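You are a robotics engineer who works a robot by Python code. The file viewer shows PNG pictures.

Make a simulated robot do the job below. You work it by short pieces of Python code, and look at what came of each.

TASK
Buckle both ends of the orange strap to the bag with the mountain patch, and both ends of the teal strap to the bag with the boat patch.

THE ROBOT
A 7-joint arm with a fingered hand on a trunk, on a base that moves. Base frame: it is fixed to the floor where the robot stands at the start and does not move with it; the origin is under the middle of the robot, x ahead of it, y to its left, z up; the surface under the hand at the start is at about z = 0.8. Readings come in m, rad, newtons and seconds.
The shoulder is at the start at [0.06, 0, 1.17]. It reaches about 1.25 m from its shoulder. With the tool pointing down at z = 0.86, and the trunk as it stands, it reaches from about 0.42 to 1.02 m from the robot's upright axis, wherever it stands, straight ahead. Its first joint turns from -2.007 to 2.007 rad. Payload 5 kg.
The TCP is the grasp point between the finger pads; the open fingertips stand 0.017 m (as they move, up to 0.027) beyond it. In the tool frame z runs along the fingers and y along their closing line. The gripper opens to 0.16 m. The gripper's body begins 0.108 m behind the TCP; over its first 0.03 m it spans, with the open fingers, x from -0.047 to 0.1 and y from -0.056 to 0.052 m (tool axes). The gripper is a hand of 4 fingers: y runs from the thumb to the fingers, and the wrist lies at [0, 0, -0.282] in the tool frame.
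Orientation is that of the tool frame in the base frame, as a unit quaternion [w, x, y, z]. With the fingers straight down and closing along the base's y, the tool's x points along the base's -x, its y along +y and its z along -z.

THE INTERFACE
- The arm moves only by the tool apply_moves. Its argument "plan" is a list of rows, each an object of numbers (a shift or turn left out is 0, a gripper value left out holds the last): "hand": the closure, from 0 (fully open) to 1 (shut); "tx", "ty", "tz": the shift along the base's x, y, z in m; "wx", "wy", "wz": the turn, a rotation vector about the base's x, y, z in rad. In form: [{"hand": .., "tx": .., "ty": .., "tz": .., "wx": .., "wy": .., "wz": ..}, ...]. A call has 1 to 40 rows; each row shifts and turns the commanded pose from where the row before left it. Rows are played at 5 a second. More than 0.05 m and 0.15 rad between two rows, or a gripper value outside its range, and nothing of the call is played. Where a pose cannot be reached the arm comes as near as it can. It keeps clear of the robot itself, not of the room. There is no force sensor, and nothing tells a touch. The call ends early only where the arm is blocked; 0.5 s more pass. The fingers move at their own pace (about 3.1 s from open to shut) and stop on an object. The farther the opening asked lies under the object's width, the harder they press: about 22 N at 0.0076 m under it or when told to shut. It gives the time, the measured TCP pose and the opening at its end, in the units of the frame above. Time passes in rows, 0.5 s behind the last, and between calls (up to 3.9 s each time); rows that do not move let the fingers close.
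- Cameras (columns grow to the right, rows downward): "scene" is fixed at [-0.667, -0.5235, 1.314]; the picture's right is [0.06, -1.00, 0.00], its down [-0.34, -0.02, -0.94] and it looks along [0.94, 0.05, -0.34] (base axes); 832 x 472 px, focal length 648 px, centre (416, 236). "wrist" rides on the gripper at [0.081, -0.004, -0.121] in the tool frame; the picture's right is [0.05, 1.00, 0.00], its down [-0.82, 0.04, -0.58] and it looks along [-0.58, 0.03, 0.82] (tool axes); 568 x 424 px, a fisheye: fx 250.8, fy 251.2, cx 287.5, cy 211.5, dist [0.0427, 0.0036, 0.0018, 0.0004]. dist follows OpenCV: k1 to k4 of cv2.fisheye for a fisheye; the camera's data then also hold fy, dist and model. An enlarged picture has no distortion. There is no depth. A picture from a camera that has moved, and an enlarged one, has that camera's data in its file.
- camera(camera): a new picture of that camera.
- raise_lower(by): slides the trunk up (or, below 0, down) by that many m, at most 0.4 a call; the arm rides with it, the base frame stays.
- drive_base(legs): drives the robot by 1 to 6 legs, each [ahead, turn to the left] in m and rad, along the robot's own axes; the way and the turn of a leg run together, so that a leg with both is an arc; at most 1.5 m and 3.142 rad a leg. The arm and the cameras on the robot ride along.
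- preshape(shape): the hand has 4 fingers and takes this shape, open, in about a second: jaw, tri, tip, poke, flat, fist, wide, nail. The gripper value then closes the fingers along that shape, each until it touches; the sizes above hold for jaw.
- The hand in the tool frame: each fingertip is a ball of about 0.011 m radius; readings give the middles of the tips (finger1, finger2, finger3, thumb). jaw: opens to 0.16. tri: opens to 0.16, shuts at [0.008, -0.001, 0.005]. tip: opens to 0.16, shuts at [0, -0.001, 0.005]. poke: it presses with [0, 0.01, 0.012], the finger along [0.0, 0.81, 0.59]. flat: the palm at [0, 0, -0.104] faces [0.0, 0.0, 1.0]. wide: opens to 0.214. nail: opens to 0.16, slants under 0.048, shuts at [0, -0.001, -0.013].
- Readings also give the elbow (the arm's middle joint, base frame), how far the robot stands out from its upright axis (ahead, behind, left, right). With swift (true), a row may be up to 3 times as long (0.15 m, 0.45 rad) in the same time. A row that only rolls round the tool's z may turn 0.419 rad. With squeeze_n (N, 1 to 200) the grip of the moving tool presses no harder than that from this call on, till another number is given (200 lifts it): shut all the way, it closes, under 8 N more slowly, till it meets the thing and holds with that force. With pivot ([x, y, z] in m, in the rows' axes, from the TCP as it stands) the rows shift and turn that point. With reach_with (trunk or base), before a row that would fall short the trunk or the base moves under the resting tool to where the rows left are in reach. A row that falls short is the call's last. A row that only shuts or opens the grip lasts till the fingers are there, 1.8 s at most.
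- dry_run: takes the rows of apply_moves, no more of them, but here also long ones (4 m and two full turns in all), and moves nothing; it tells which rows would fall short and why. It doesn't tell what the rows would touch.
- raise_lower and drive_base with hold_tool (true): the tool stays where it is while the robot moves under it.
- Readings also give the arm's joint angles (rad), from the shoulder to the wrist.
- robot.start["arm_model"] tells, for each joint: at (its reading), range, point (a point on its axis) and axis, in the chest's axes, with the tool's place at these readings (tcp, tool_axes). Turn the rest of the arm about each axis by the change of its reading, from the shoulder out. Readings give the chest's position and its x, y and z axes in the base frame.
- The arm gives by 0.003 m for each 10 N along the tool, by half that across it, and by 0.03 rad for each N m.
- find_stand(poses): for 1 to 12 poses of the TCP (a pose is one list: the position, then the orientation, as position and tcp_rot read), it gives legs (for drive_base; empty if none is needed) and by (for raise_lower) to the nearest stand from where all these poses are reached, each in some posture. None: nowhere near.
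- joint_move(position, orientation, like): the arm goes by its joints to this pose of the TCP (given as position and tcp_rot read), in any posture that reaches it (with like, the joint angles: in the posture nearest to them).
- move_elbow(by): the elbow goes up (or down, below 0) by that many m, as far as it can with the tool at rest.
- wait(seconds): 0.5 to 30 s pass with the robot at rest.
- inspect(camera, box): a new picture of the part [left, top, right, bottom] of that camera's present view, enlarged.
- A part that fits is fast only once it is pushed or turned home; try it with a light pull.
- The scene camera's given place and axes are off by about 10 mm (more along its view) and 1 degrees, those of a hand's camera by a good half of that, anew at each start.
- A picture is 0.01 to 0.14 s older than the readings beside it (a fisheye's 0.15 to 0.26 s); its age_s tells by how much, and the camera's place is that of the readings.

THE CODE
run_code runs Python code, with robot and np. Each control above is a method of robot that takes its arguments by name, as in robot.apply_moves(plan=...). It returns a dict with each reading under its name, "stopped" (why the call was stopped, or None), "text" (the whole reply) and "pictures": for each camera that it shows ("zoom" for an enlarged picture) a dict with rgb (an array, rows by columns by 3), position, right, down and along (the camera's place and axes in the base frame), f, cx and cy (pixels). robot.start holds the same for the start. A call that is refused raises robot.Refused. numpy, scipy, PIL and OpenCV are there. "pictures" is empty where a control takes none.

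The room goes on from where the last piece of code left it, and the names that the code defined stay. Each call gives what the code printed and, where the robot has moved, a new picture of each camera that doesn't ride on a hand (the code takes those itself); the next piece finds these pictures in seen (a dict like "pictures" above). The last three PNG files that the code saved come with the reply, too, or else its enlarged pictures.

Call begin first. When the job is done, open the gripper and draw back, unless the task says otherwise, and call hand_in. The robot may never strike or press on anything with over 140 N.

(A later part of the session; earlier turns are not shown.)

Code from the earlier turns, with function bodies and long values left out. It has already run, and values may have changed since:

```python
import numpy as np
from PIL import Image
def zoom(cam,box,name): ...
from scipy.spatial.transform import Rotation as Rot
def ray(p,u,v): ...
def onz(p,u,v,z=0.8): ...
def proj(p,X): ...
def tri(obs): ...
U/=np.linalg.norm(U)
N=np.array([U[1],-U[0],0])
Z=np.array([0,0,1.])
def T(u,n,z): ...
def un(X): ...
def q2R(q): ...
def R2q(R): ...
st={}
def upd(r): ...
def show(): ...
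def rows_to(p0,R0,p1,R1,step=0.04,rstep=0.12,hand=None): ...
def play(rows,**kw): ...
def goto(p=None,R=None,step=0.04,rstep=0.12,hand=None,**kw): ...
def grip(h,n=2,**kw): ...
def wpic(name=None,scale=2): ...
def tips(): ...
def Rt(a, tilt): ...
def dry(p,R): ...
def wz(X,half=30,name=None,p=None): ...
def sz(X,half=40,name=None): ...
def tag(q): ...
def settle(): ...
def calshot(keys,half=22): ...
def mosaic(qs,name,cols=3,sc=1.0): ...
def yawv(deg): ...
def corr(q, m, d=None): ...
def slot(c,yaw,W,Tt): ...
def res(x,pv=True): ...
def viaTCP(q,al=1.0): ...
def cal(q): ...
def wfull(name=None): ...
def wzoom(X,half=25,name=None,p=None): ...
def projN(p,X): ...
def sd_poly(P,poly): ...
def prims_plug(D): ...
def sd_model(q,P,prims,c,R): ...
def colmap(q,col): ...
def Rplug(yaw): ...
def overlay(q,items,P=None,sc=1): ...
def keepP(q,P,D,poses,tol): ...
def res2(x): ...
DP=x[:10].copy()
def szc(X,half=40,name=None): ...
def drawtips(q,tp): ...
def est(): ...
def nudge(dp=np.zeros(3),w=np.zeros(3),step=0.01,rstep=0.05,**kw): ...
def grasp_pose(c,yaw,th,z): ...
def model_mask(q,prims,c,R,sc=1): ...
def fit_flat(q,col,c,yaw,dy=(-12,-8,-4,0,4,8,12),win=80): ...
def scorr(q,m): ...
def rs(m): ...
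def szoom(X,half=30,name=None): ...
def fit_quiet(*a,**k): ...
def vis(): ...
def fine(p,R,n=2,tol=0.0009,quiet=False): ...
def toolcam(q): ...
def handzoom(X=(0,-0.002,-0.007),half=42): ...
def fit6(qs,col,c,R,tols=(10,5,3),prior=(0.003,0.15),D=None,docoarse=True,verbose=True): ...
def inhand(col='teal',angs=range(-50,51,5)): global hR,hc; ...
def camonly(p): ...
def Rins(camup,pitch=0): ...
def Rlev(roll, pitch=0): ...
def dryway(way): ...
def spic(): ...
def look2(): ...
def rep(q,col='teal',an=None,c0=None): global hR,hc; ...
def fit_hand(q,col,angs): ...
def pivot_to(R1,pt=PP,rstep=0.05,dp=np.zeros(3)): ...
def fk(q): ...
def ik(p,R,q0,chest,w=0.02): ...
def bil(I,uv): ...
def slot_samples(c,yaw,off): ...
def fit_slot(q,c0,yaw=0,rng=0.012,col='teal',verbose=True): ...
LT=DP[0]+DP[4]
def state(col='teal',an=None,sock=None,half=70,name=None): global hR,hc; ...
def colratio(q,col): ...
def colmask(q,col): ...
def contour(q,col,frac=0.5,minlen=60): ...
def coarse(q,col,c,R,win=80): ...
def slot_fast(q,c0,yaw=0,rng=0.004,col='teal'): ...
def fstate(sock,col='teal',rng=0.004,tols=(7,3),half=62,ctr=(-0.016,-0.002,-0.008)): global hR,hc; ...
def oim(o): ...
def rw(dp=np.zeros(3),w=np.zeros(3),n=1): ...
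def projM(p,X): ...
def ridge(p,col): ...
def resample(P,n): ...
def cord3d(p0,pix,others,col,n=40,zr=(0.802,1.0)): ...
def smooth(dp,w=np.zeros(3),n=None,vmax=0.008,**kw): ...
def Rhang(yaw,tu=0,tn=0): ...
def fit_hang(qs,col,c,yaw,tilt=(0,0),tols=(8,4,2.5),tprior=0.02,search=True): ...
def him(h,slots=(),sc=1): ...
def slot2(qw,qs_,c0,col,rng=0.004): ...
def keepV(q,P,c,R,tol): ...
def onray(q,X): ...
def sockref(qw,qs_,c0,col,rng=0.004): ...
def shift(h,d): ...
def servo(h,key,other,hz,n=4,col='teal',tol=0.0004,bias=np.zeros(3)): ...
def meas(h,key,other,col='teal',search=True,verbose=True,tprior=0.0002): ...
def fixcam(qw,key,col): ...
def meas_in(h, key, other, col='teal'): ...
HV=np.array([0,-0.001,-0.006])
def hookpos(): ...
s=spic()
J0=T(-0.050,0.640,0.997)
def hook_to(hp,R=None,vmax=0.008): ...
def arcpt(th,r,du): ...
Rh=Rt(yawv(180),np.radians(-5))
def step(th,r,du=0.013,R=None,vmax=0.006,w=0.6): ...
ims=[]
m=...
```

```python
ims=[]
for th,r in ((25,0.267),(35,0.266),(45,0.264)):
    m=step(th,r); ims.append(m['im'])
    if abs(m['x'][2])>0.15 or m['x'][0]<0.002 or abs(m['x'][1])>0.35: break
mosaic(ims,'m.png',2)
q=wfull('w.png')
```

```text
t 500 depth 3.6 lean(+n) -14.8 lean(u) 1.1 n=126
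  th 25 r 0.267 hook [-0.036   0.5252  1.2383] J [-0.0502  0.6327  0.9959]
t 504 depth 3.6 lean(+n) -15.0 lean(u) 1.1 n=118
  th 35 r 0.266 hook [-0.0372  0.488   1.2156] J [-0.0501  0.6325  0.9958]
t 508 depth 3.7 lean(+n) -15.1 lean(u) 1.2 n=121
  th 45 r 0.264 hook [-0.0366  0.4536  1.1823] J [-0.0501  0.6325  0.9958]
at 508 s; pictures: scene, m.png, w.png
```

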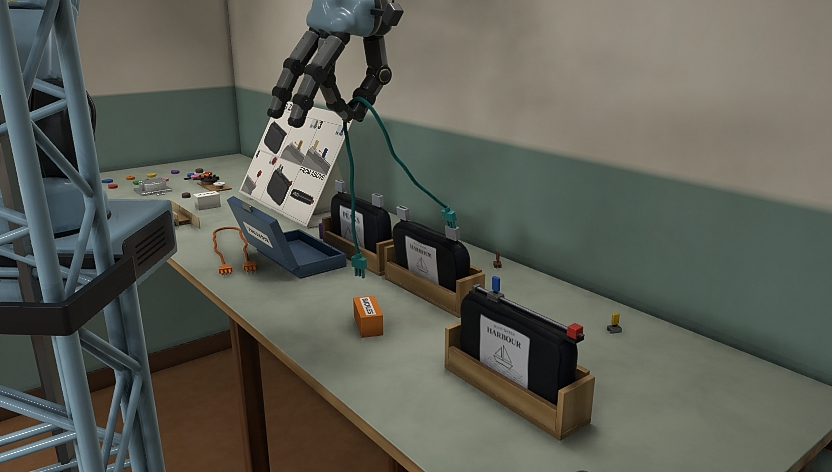

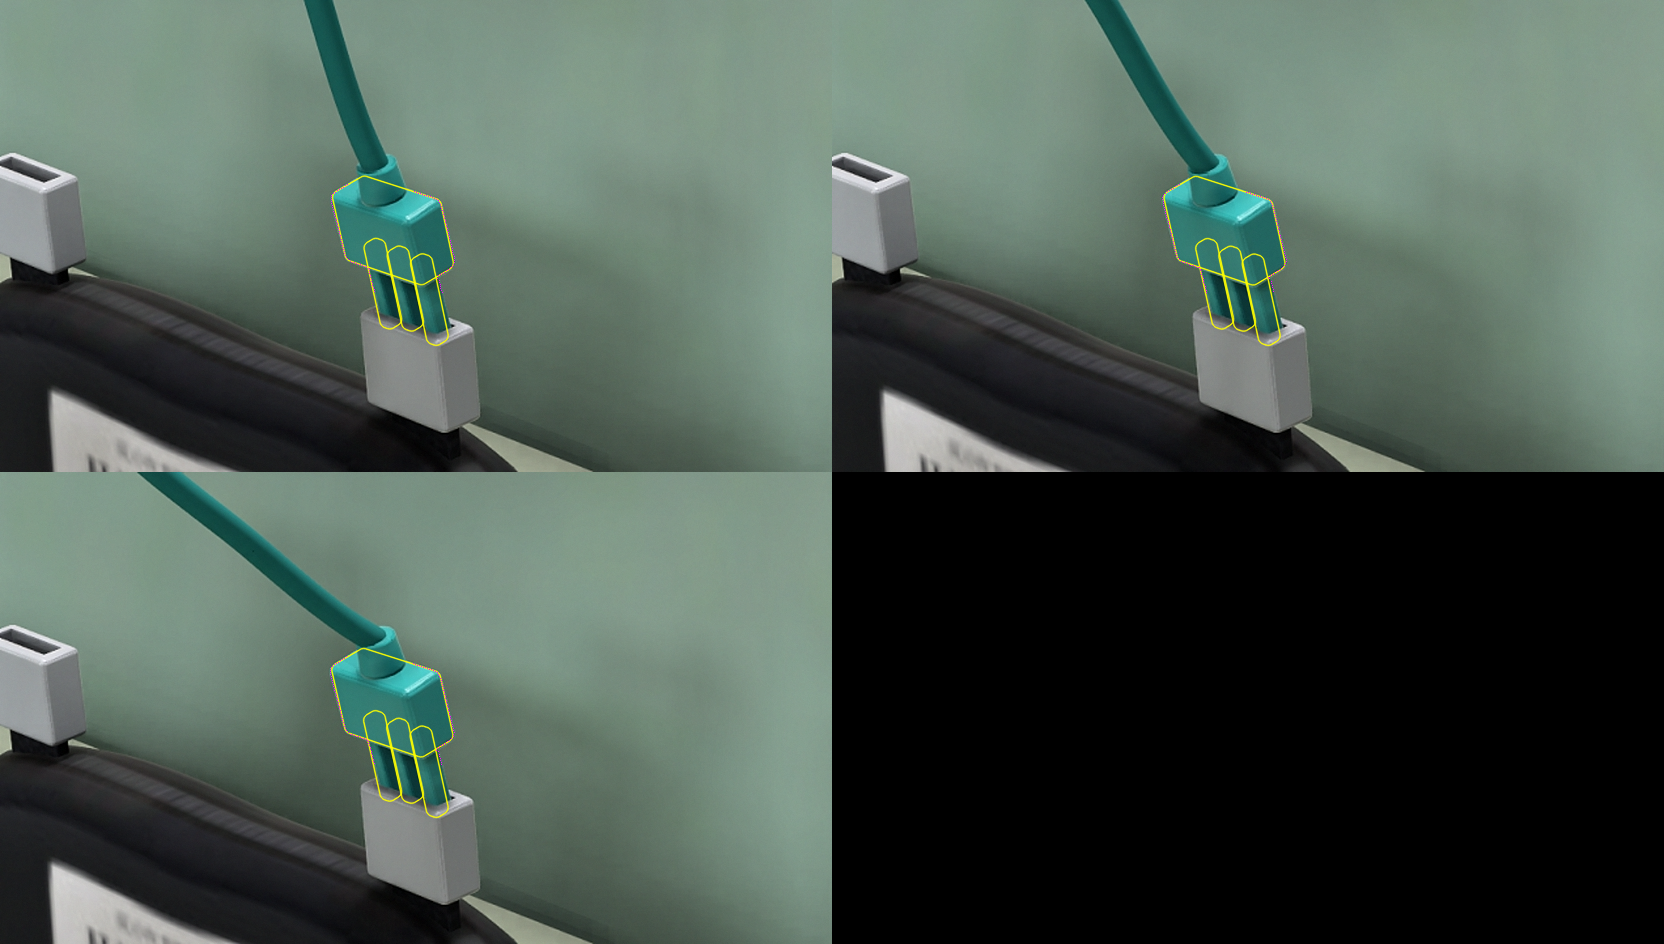

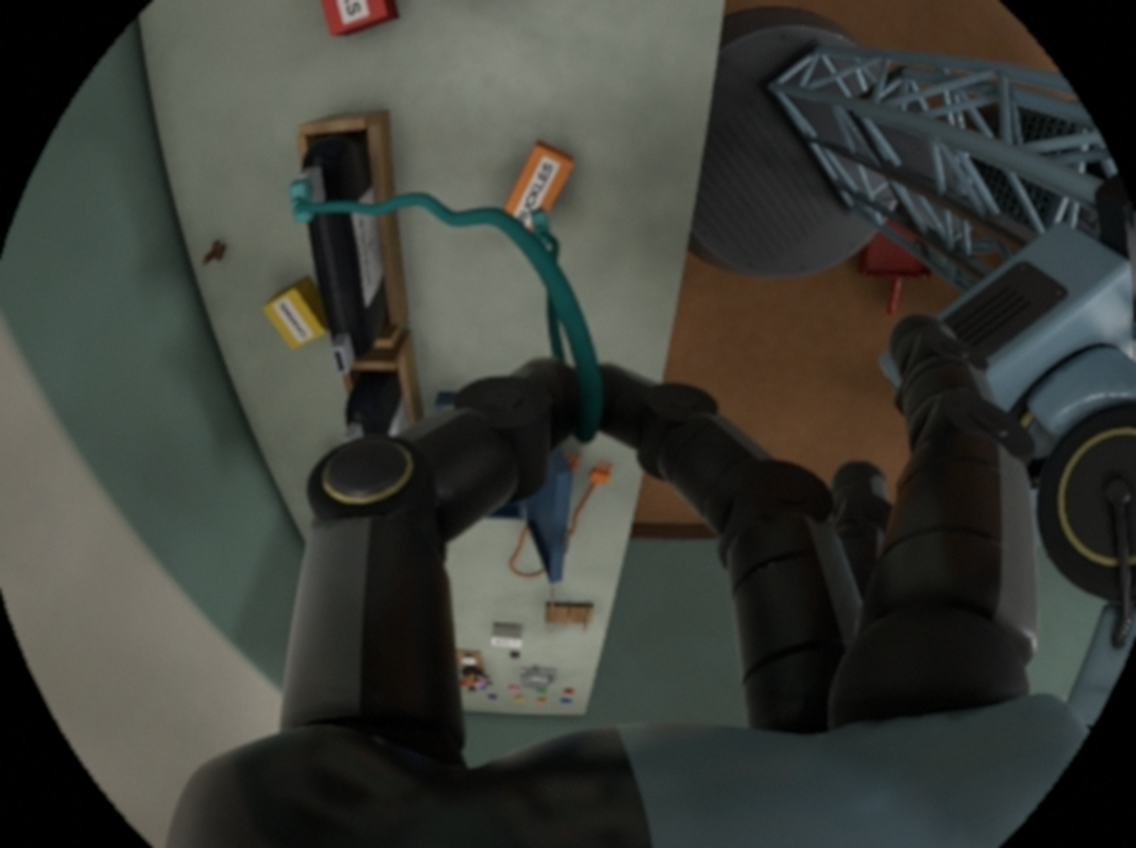

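```python
ims=[]
for th,r in ((54,0.256),(64,0.251),(74,0.248)):
    m=step(th,r); ims.append(m['im'])
    if abs(m['x'][2])>0.15 or m['x'][0]<0.002 or abs(m['x'][1])>0.35 or m['x'][1]>-0.05: break
mosaic(ims,'m.png',2)
q=wfull('w.png')
```

```text
t 512 depth 3.6 lean(+n) -15.0 lean(u) 1.3 n=119
  th 54 r 0.256 hook [-0.0386  0.4319  1.1485] J [-0.05    0.6325  0.9958]
t 516 depth 3.6 lean(+n) -14.8 lean(u) 1.5 n=112
  th 64 r 0.251 hook [-0.037   0.4148  1.1075] J [-0.0499  0.6327  0.9959]
t 519 depth 3.7 lean(+n) -14.0 lean(u) 1.8 n=108
  th 74 r 0.248 hook [-0.0357  0.4035  1.0639] J [-0.0496  0.6332  0.9959]
at 519 s; pictures: scene, m.png, w.png
```

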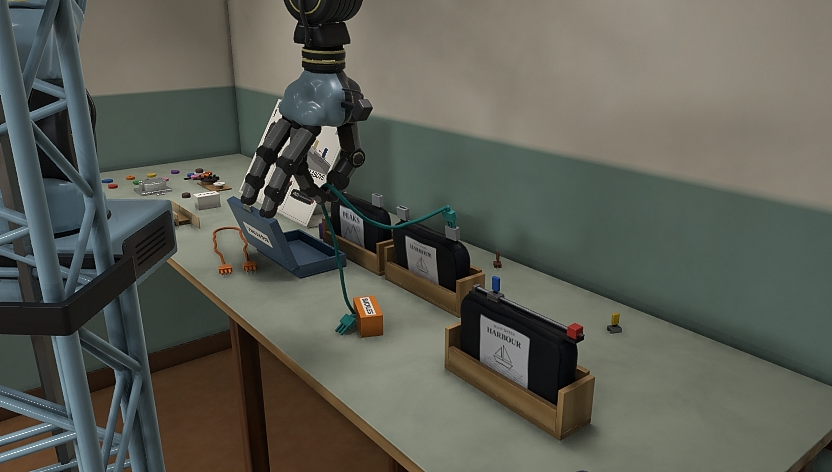

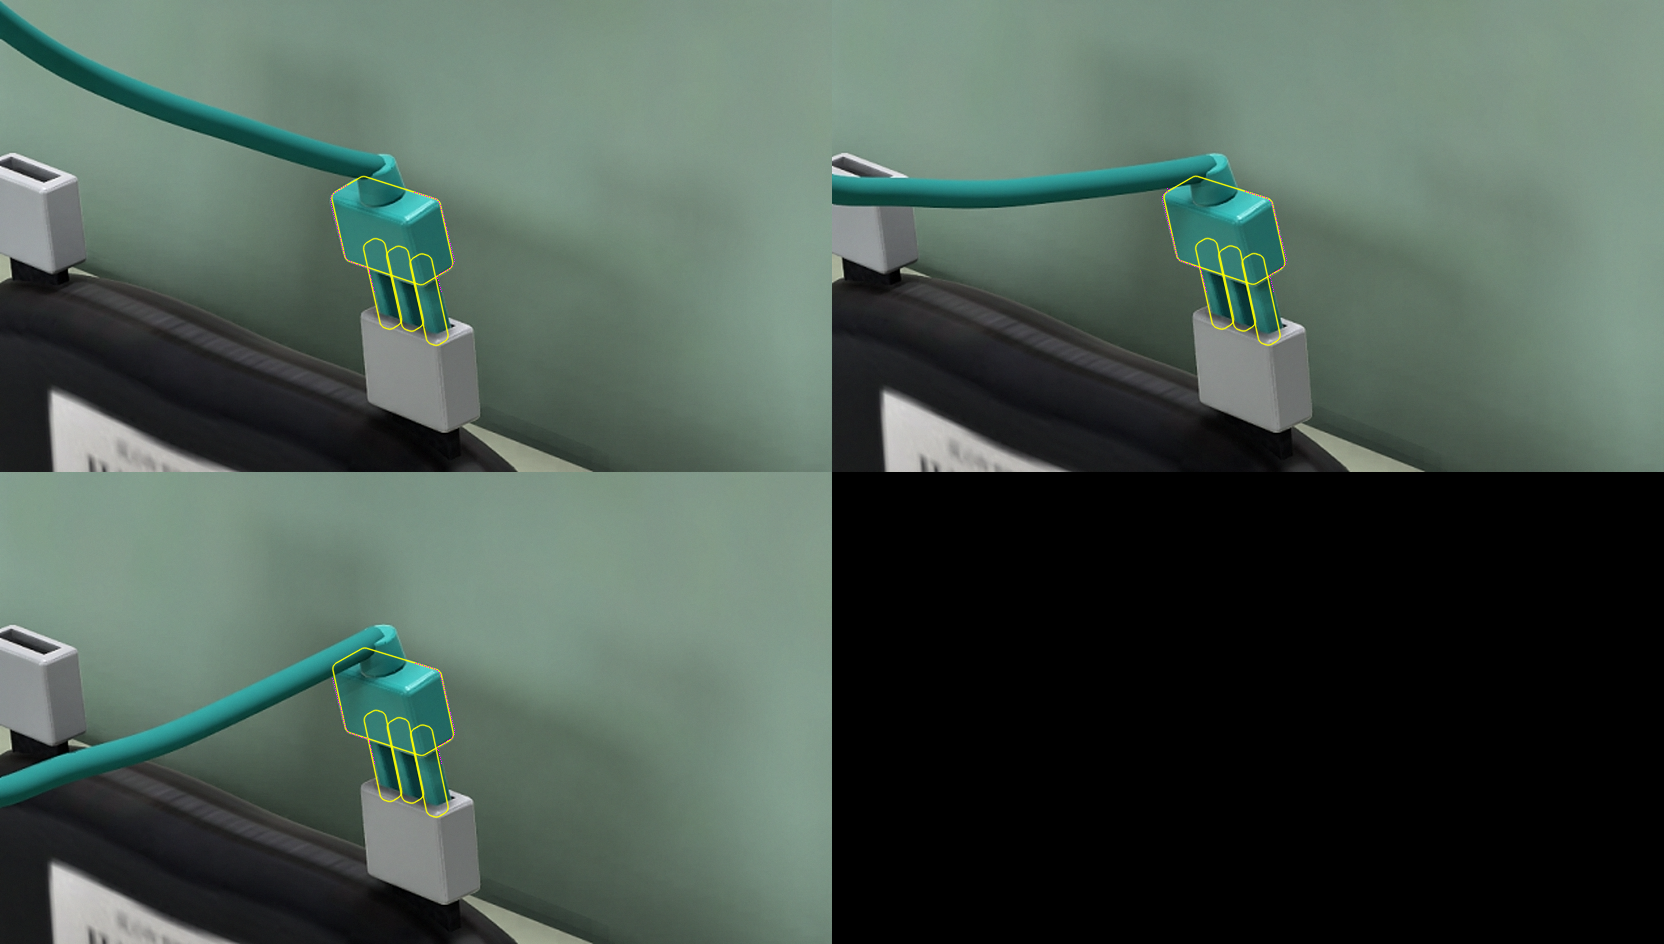

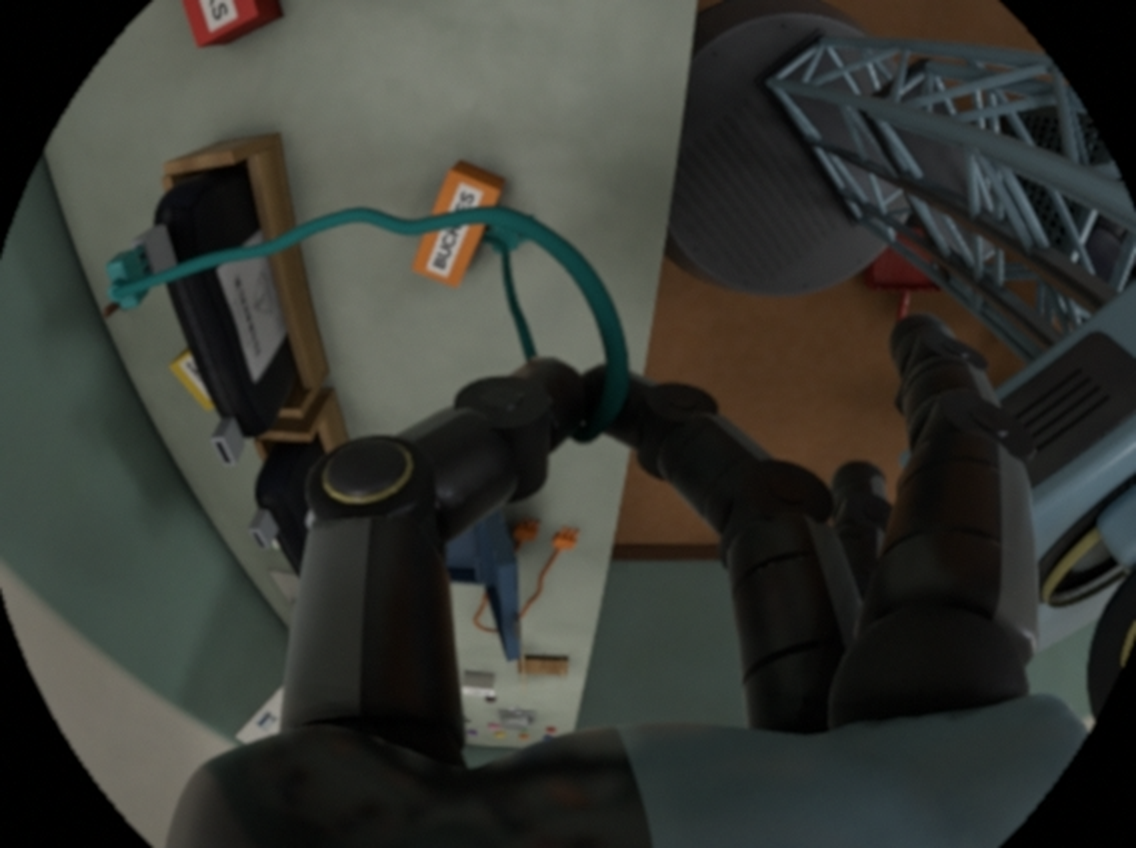

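```python
ims=[]
for th,r,du in ((82,0.250,0.003),(90,0.250,-0.008),(98,0.250,-0.02)):
    m=step(th,r,du); ims.append(m['im'])
    if abs(m['x'][2])>0.1 or m['x'][0]<0.002 or abs(m['x'][1])>0.35 or m['x'][1]>-0.1: break
mosaic(ims,'m.png',2)
q=wfull('w.png')
```

```text
t 522 depth 3.7 lean(+n) -15.6 lean(u) 1.8 n=104
  th 82 r 0.25 hook [-0.0471  0.3931  1.0318] J [-0.0496  0.6321  0.9957]
t 524 depth 3.7 lean(+n) -16.5 lean(u) 1.9 n=104
  th 90 r 0.25 hook [-0.0583  0.3904  0.9976] J [-0.0496  0.6315  0.9955]
t 527 depth 3.6 lean(+n) -17.6 lean(u) 2.0 n=104
  th 98 r 0.25 hook [-0.0699  0.393   0.9617] J [-0.0495  0.6307  0.9953]
at 530 s; pictures: scene, m.png, w.png
```

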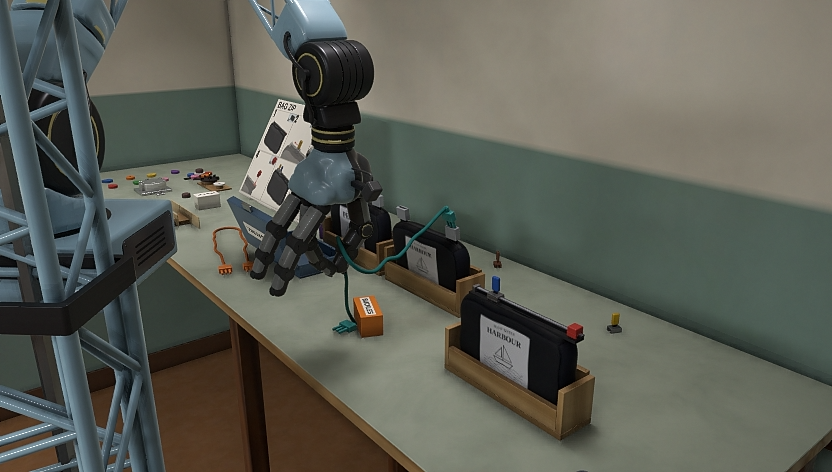

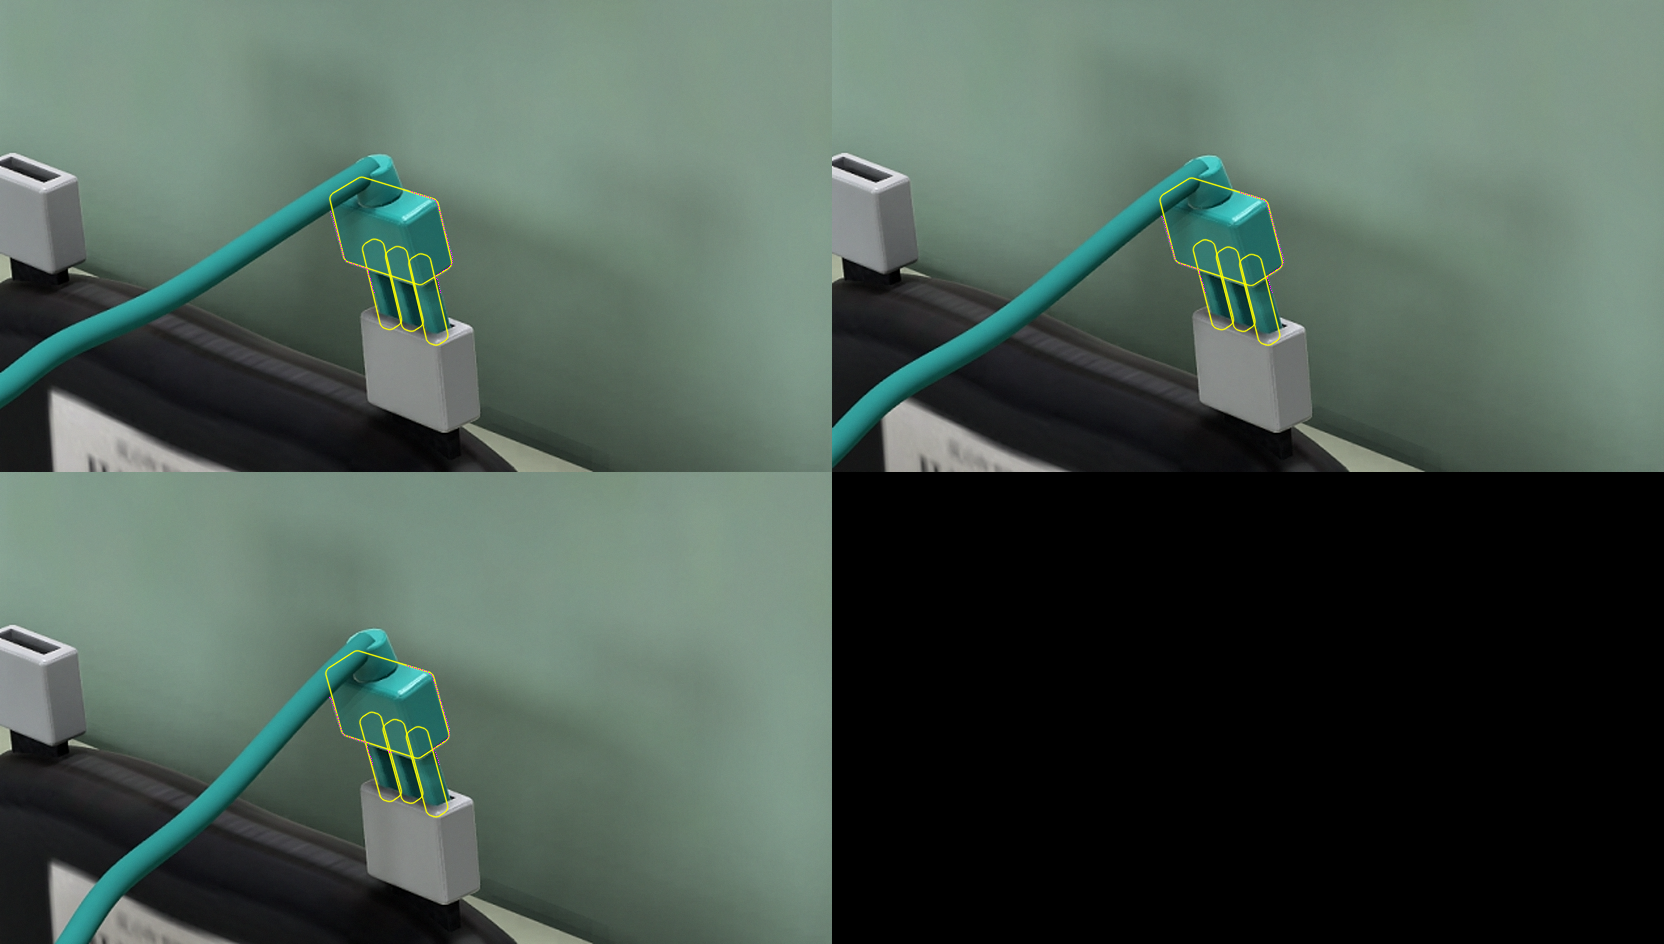

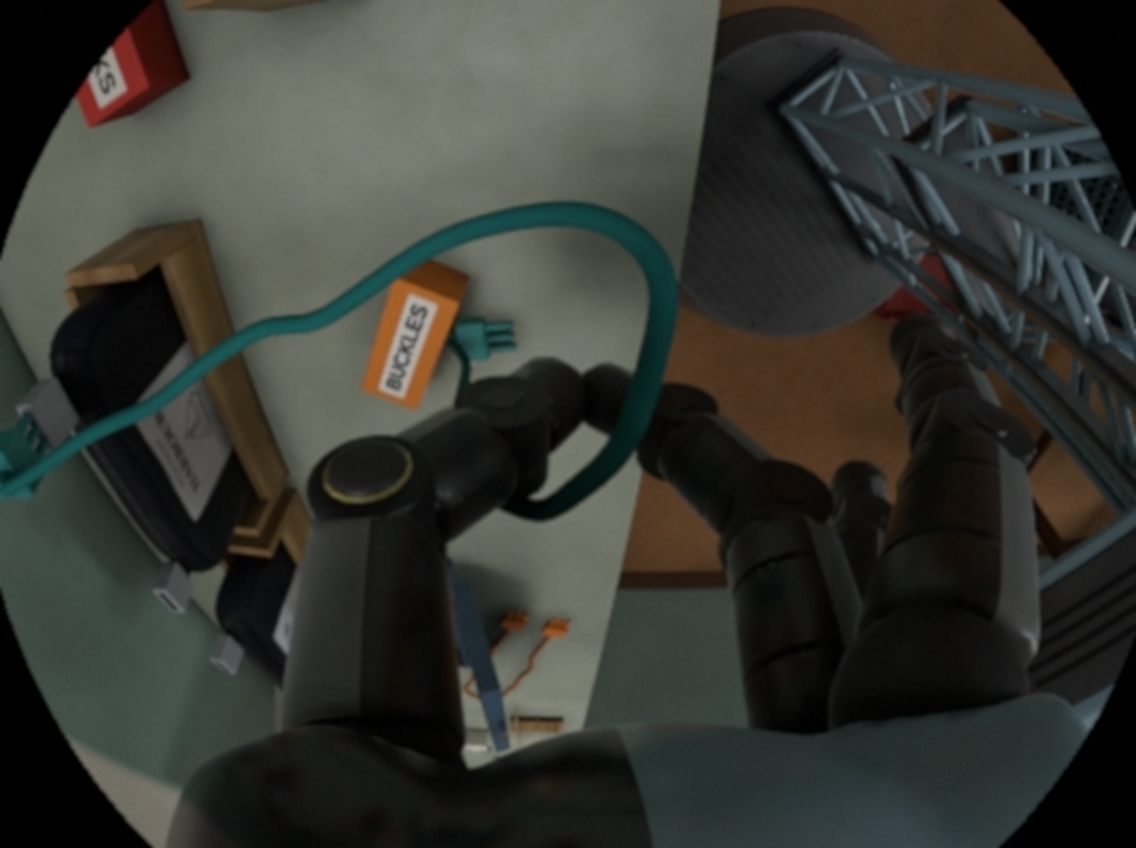

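```python
def stepp(hp,vmax=0.006,w=0.6,key='H1',col='teal'):
    hook_to(hp,Rh,vmax=vmax)
    upd(robot.wait(seconds=w))
    m=meas_in(None,key,None,col)
    print('  hook',un(hookpos()),'J',un(m['J']))
    return m
ims=[]
for hp in (T(-0.075,0.42,0.935),T(-0.082,0.44,0.905)):
    m=stepp(hp); ims.append(m['im'])
    if abs(m['x'][2])>0.1 or m['x'][0]<0.002 or abs(m['x'][1])>0.35 or m['x'][1]>-0.1: break
mosaic(ims,'m.png',2)
q=wfull('w.png')
```

```text
t 535 depth 3.5 lean(+n) -17.1 lean(u) 1.2 n=106
  hook [-0.0734  0.4186  0.935 ] J [-0.0501  0.631   0.9955]
t 540 depth 3.5 lean(+n) -16.3 lean(u) 1.4 n=105
  hook [-0.0824  0.4407  0.9055] J [-0.05    0.6316  0.9956]
at 543 s; pictures: scene, m.png, w.png
```

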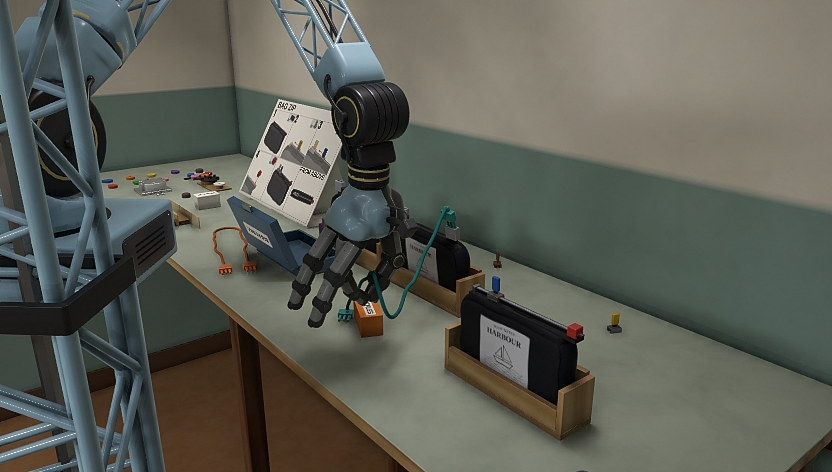

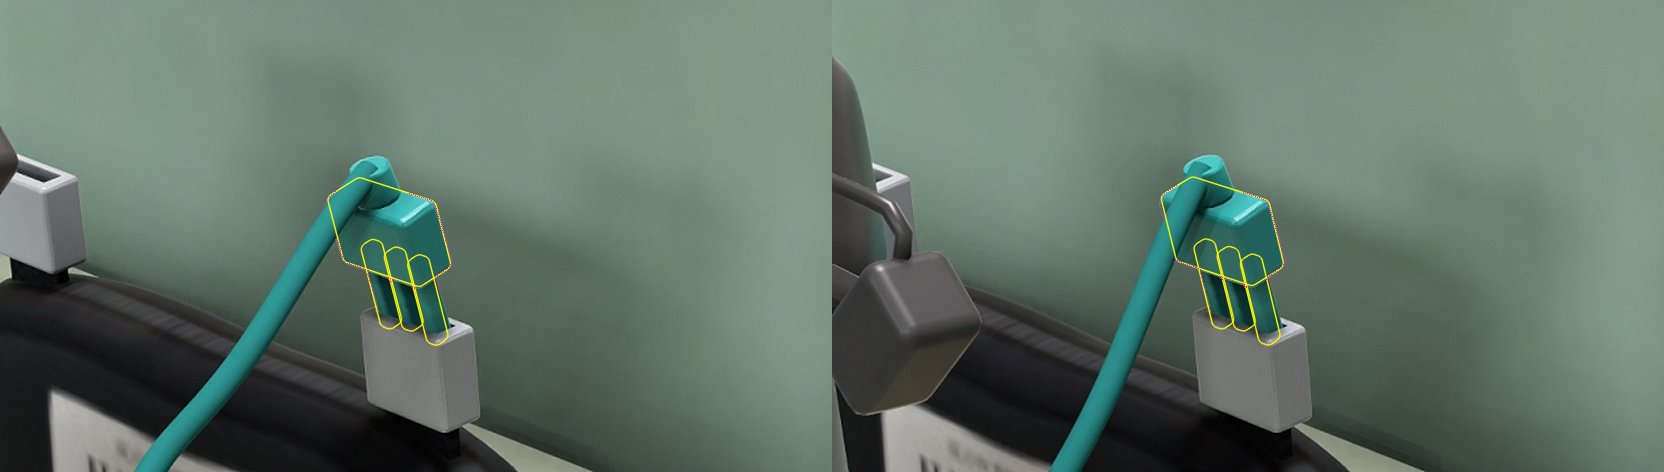

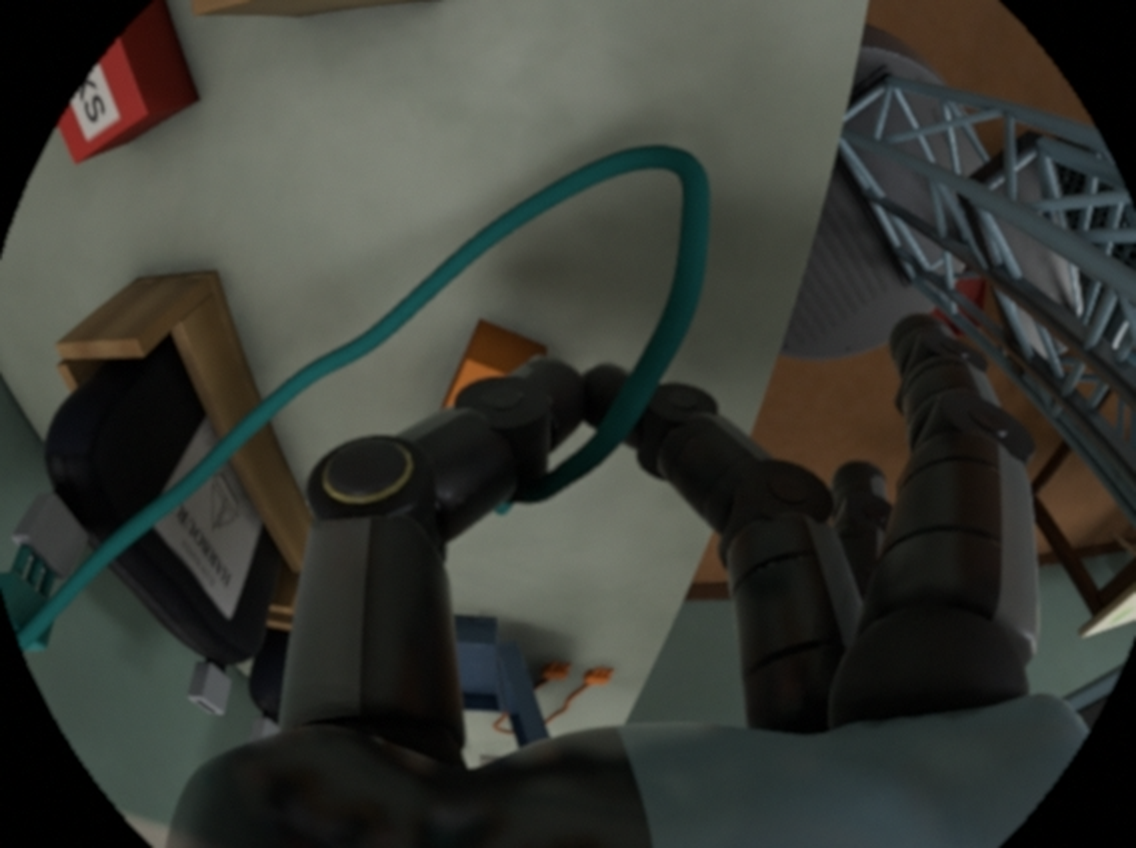

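```python
ims=[]
for hp in (T(-0.082,0.445,0.875),T(-0.085,0.448,0.850)):
    m=stepp(hp); ims.append(m['im'])
    if abs(m['x'][2])>0.1 or m['x'][0]<0.002 or abs(m['x'][1])>0.35 or m['x'][1]>-0.1: break
mosaic(ims,'m.png',2)
q=wfull('w.png')
z=szoom(T(-0.1,0.47,0.84),70,'z.png')
```

```text
t 548 depth 3.5 lean(+n) -16.9 lean(u) 1.6 n=101
  hook [-0.0832  0.4458  0.8729] J [-0.0498  0.6312  0.9955]
t 552 depth 3.5 lean(+n) -17.3 lean(u) 1.6 n=107
  hook [-0.0847  0.4466  0.8514] J [-0.0498  0.6309  0.9955]
at 555 s; pictures: scene, m.png, w.png, z.png
```

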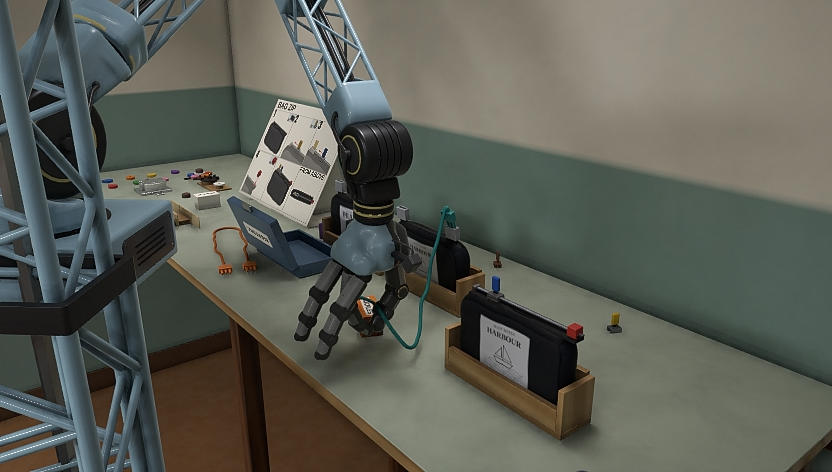

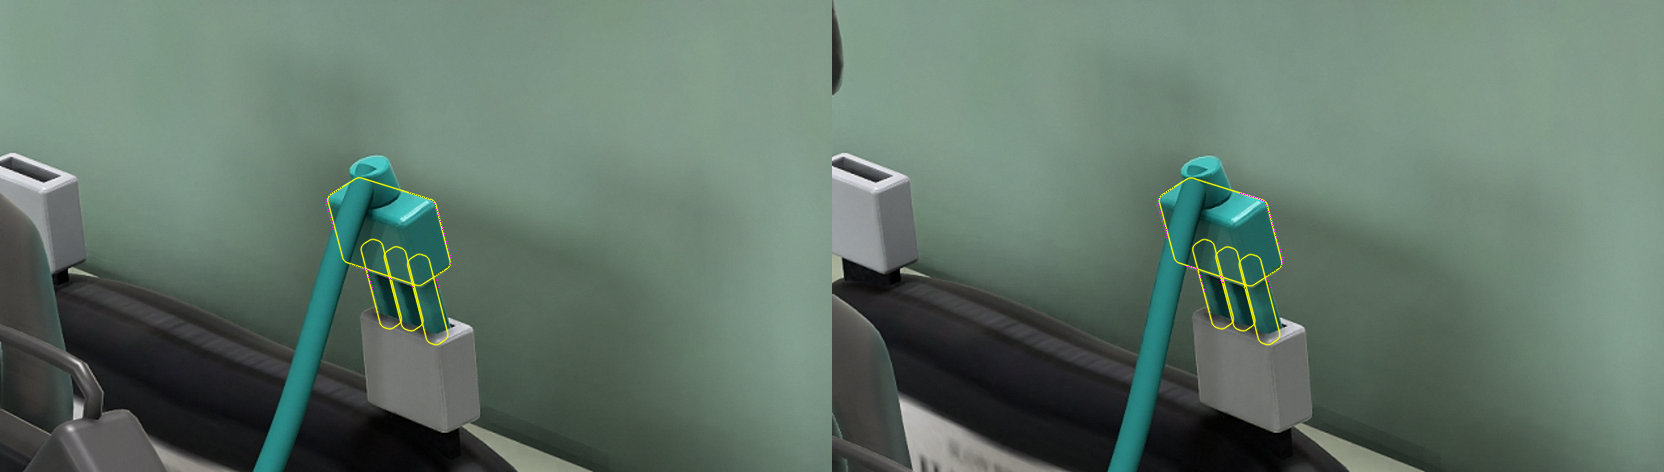

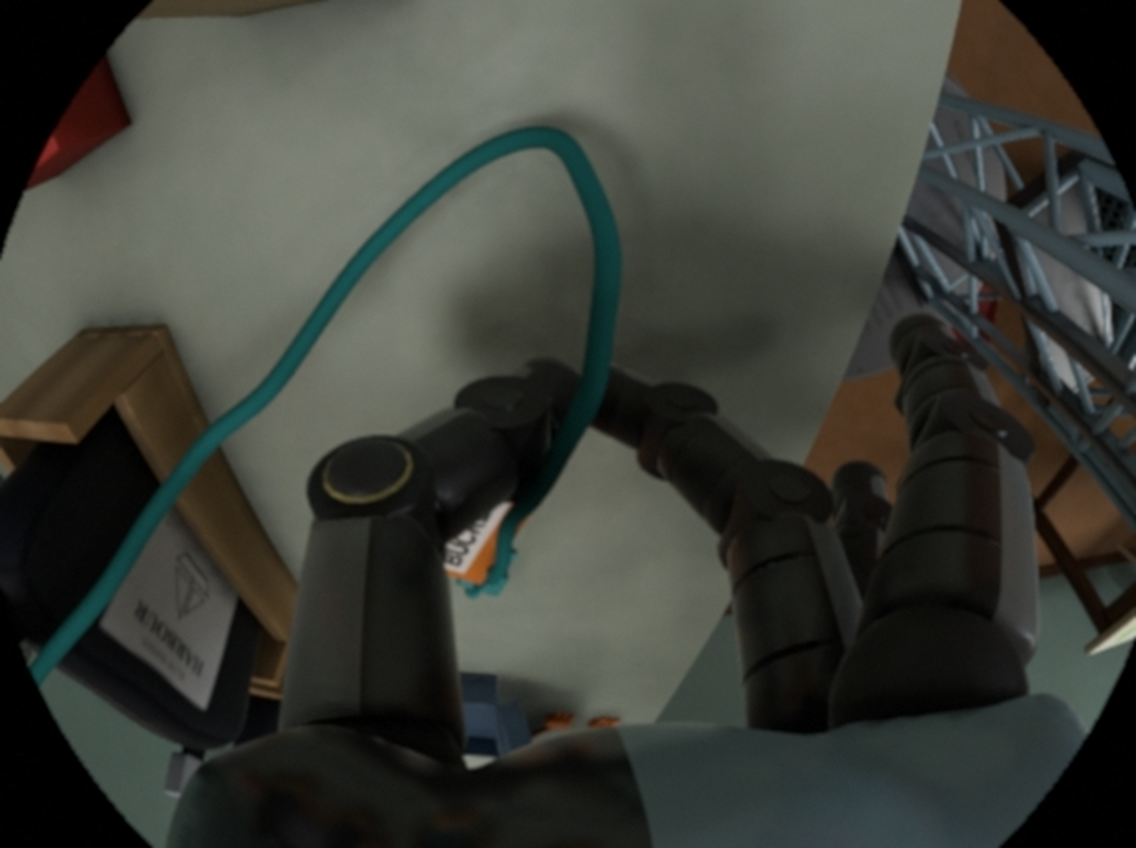

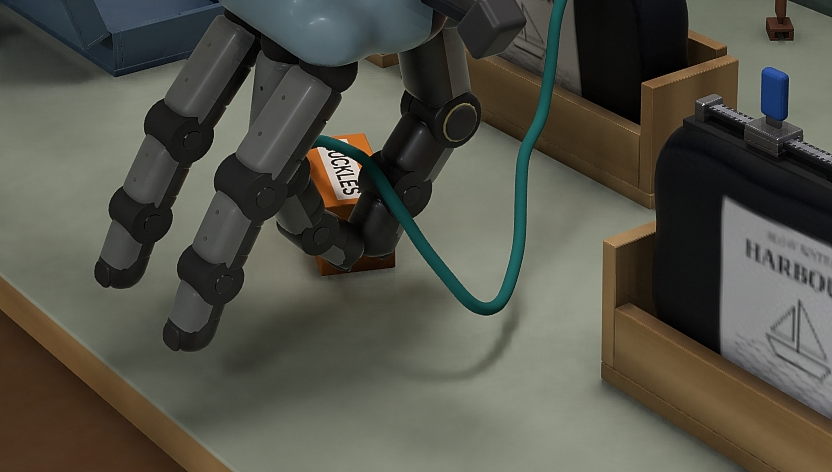

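```python
m=stepp(T(-0.087,0.450,0.833),vmax=0.004)
ims=[m['im']]
play([{'hand':h} for h in np.linspace(0.98,0.74,13)])
upd(robot.wait(seconds=0.6))
m=meas_in(None,'H1',None); ims.append(m['im'])
mosaic(ims,'m.png',2)
q=wfull('w.png')
z=szoom(T(-0.1,0.47,0.84),70,'z.png')
```

```text
t 559 depth 3.4 lean(+n) -17.7 lean(u) 1.1 n=111
  hook [-0.0879  0.4506  0.8331] J [-0.0501  0.6306  0.9955]
t 567 depth 3.4 lean(+n) -17.2 lean(u) 1.2 n=111
at 567 s; pictures: scene, m.png, w.png, z.png
```

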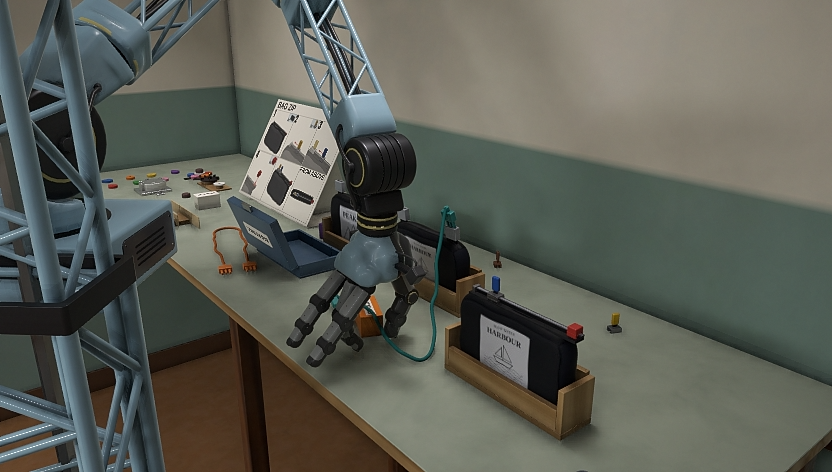

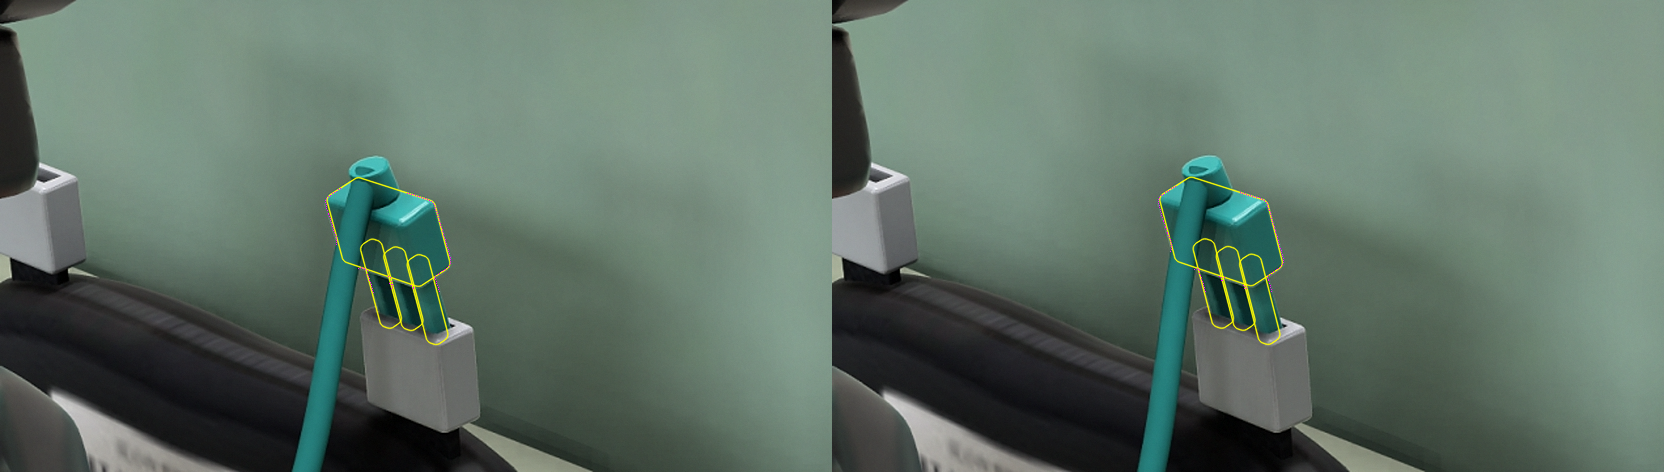

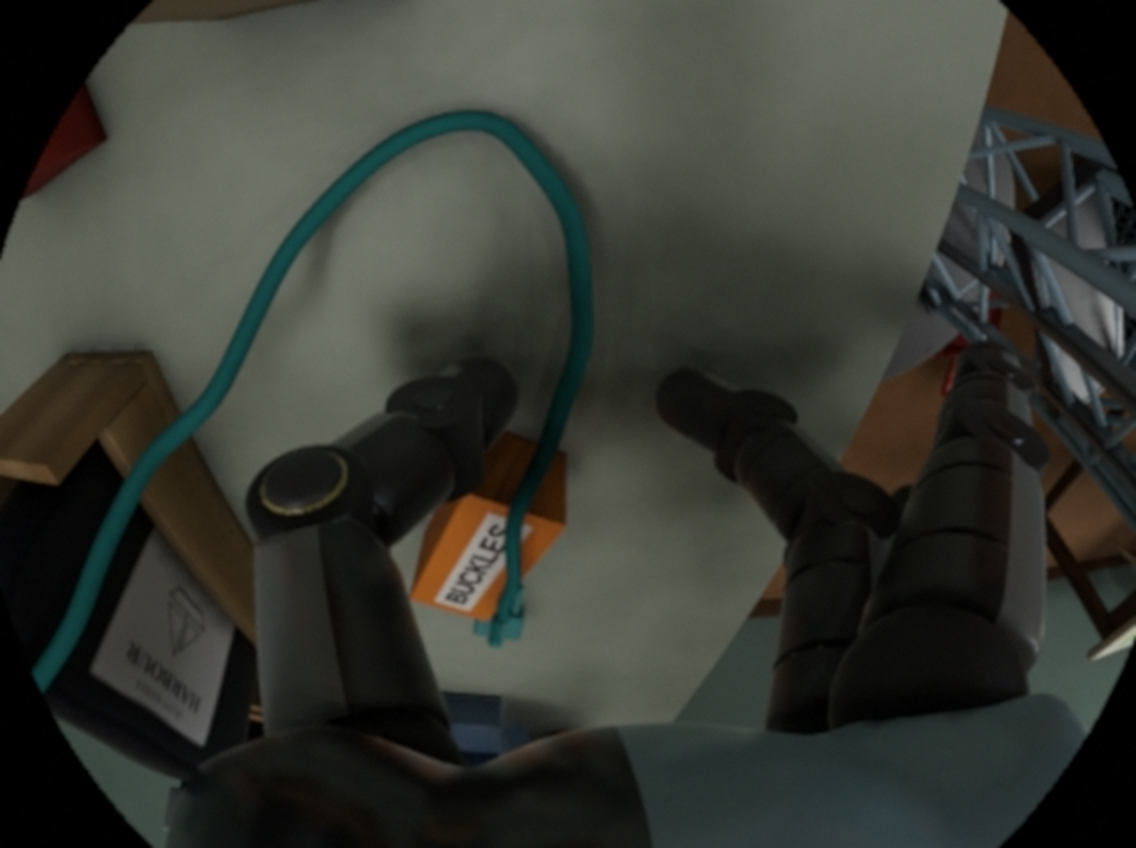

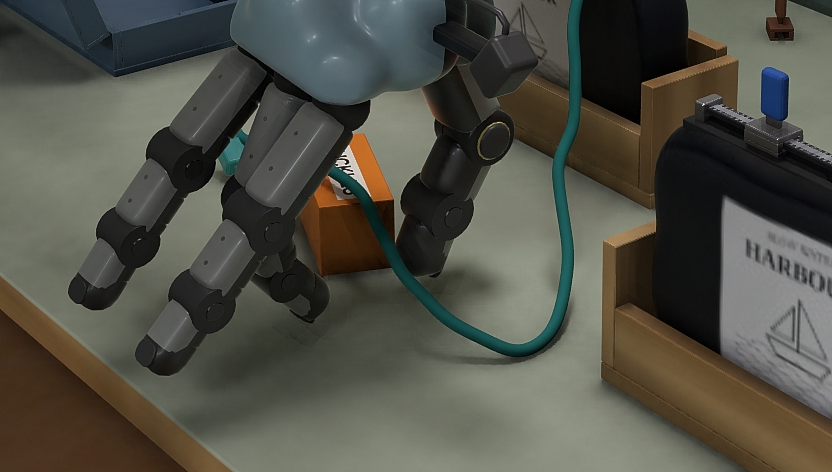

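```python
smooth(Z*0.05,vmax=0.008)
goto(T(-0.087,0.45,1.06),step=0.03)
show()
for yw in (90,270):
    Rg=Rt(yawv(yw),0)
    p=T(-0.05,0.635,1.05)
    rows=rw(p-st['p'],Rot.from_matrix(Rg@st['R'].T).as_rotvec())+rw(-Z*0.08)
    print(yw,robot.dry_run(plan=rows)['text'][:300])
print([ (j['range']) for j in robot.start['arm_model']['joints']] if 'joints' in robot.start['arm_model'] else robot.start['arm_model'])
m=meas_in(None,'H1',None)
```

```text
goto err [-0.002  -0.0025  0.    ] 0.0028288600479282307
t 570.9 pos [ 0.2345 -0.3951  1.06  ] un [-0.0901  0.4505  1.06  ] w 0.0397 q [-0.03, 0.642, -1.538, 2.302, 0.84, 1.066, 1.943] elb [0.3606, -0.0322, 1.5712]
90 every row is in reach
fingertips at the last pose, as now bent (base frame): [[0.315, -0.609, 0.985], [0.365, -0.524, 0.962], [0.276, -0.563, 0.985], [0.413, -0.481, 0.964]]
270 would fall short: row 1, 2 (row 1: joint 6, 7 at its end (1 is at the shoulder); short by 0.045 m and 0.367 rad; another posture of the arm reaches the last pose; with reach_with the robot looks for a place from which the rows are in reach)
fingertips at the last pose, as now bent (base frame): [[0.
{'at': [0.8704, 0.4222, 0.4407, 1.91515, -0.23387, 0.85416, -1.87972], 'range': [[-1.95477, 1.95477], [-0.31416, 2.70526], [-2.56563, 2.56563], [0.03491, 2.56563], [-2.86234, 2.86234], [-2.00713, 2.00713], [-3.00197, 3.00197]], 'point': [[0.0599, 0.0001, -0.0999], [0.0599, 0.0001, 0.0001], [0.0995, -0.0468, 0.1367], [0.2288, -0.1716, 0.4395], [0.3579, -0.2234, 0.3743], [0.583, -0.2953, 0.1685], [0.583, -0.2953, 0.0985]], 'axis': [[0.0001, -0.0001, -1.0], [0.7646, 0.6445, 0.0], [0.264, -0.3132, 0.9123], [0.4409, 0.8804, 0.1747], [0.7184, -0.2294, -0.6568], [0.3042, 0.9526, 0.0], [0.0001, -0.0001, -1.0]], 'slides': [False, False, False, False, False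, False, False], 'tcp': [0.5831, -0.2953, -0.1132], 'tool_axes': [[-1.0, 0.0001, -0.0001], [0.0001, 1.0, -0.0001], [0.0001, -0.0001, -1.0]]}
t 571 depth 3.3 lean(+n) -17.4 lean(u) 1.0 n=111
at 571 s; pictures: scene, 906_zoom.png
```

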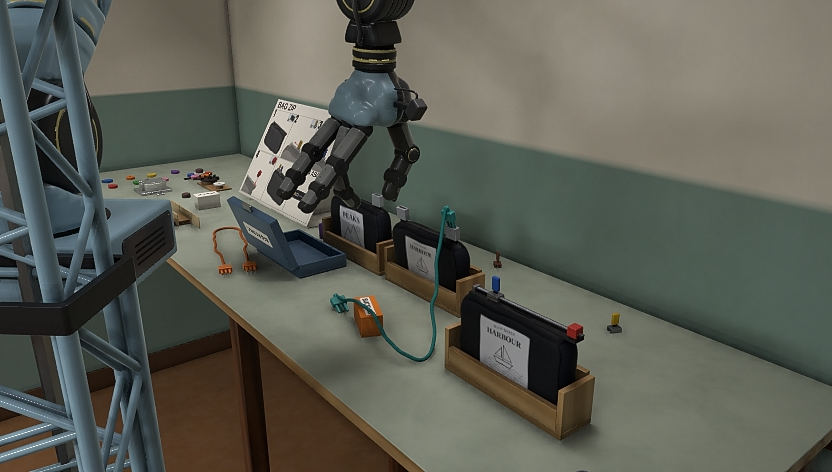

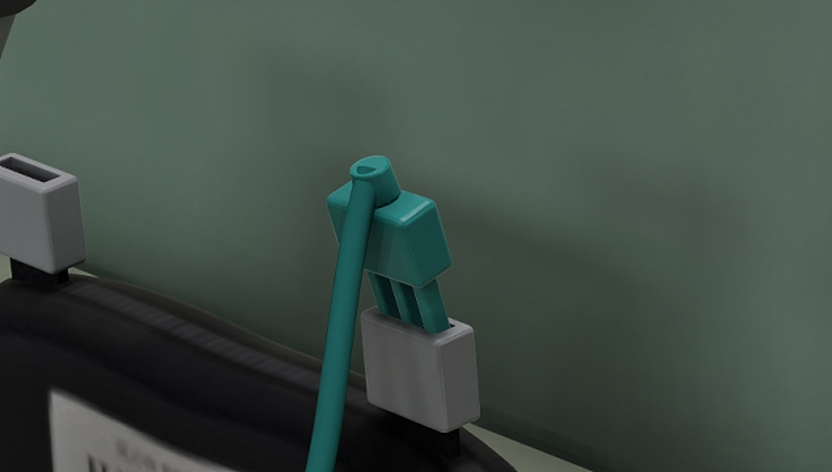

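```python
Rg=Rt(yawv(90),np.radians(0))
c=m['c']; print(un(c),LT,DP)
goto(T(-0.07,0.55,1.07),Rg,hand=0.71)
goto(c+Z*0.05,Rg,step=0.03)
settle()
def tt():
    return (tips()-st['p'])@st['R']
print(tt(), st['r']['opening'] if 'opening' in st['r'] else st['r'].keys())
q=wzoom(c,45,'wz.png')
z=szoom(c+Z*0.02,45,'z.png')
```

```text
[-0.0505  0.6358  0.9797] 0.026374185658472195 [0.0087 0.0132 0.0053 0.0015 0.0177 0.0161 0.0021 0.0023 0.0078 0.0016]
[[-0.7066 -0.163   1.0428]
 [-0.6591 -0.0802  1.0201]
 [-0.7467 -0.1177  1.0427]
 [-0.6079 -0.0324  1.0229]] dict_keys(['stopped', 'text', 'time', 'position', 'tcp_rot', 'gripper_width', 'shape', 'fingertips', 'joint angles', 'elbow', 'trunk travel left (down, up)', 'robot x, y, heading', 'stands out', 'chest position', 'chest axes', 'pictures'])
at 576 s; pictures: scene, wz.png, z.png
```

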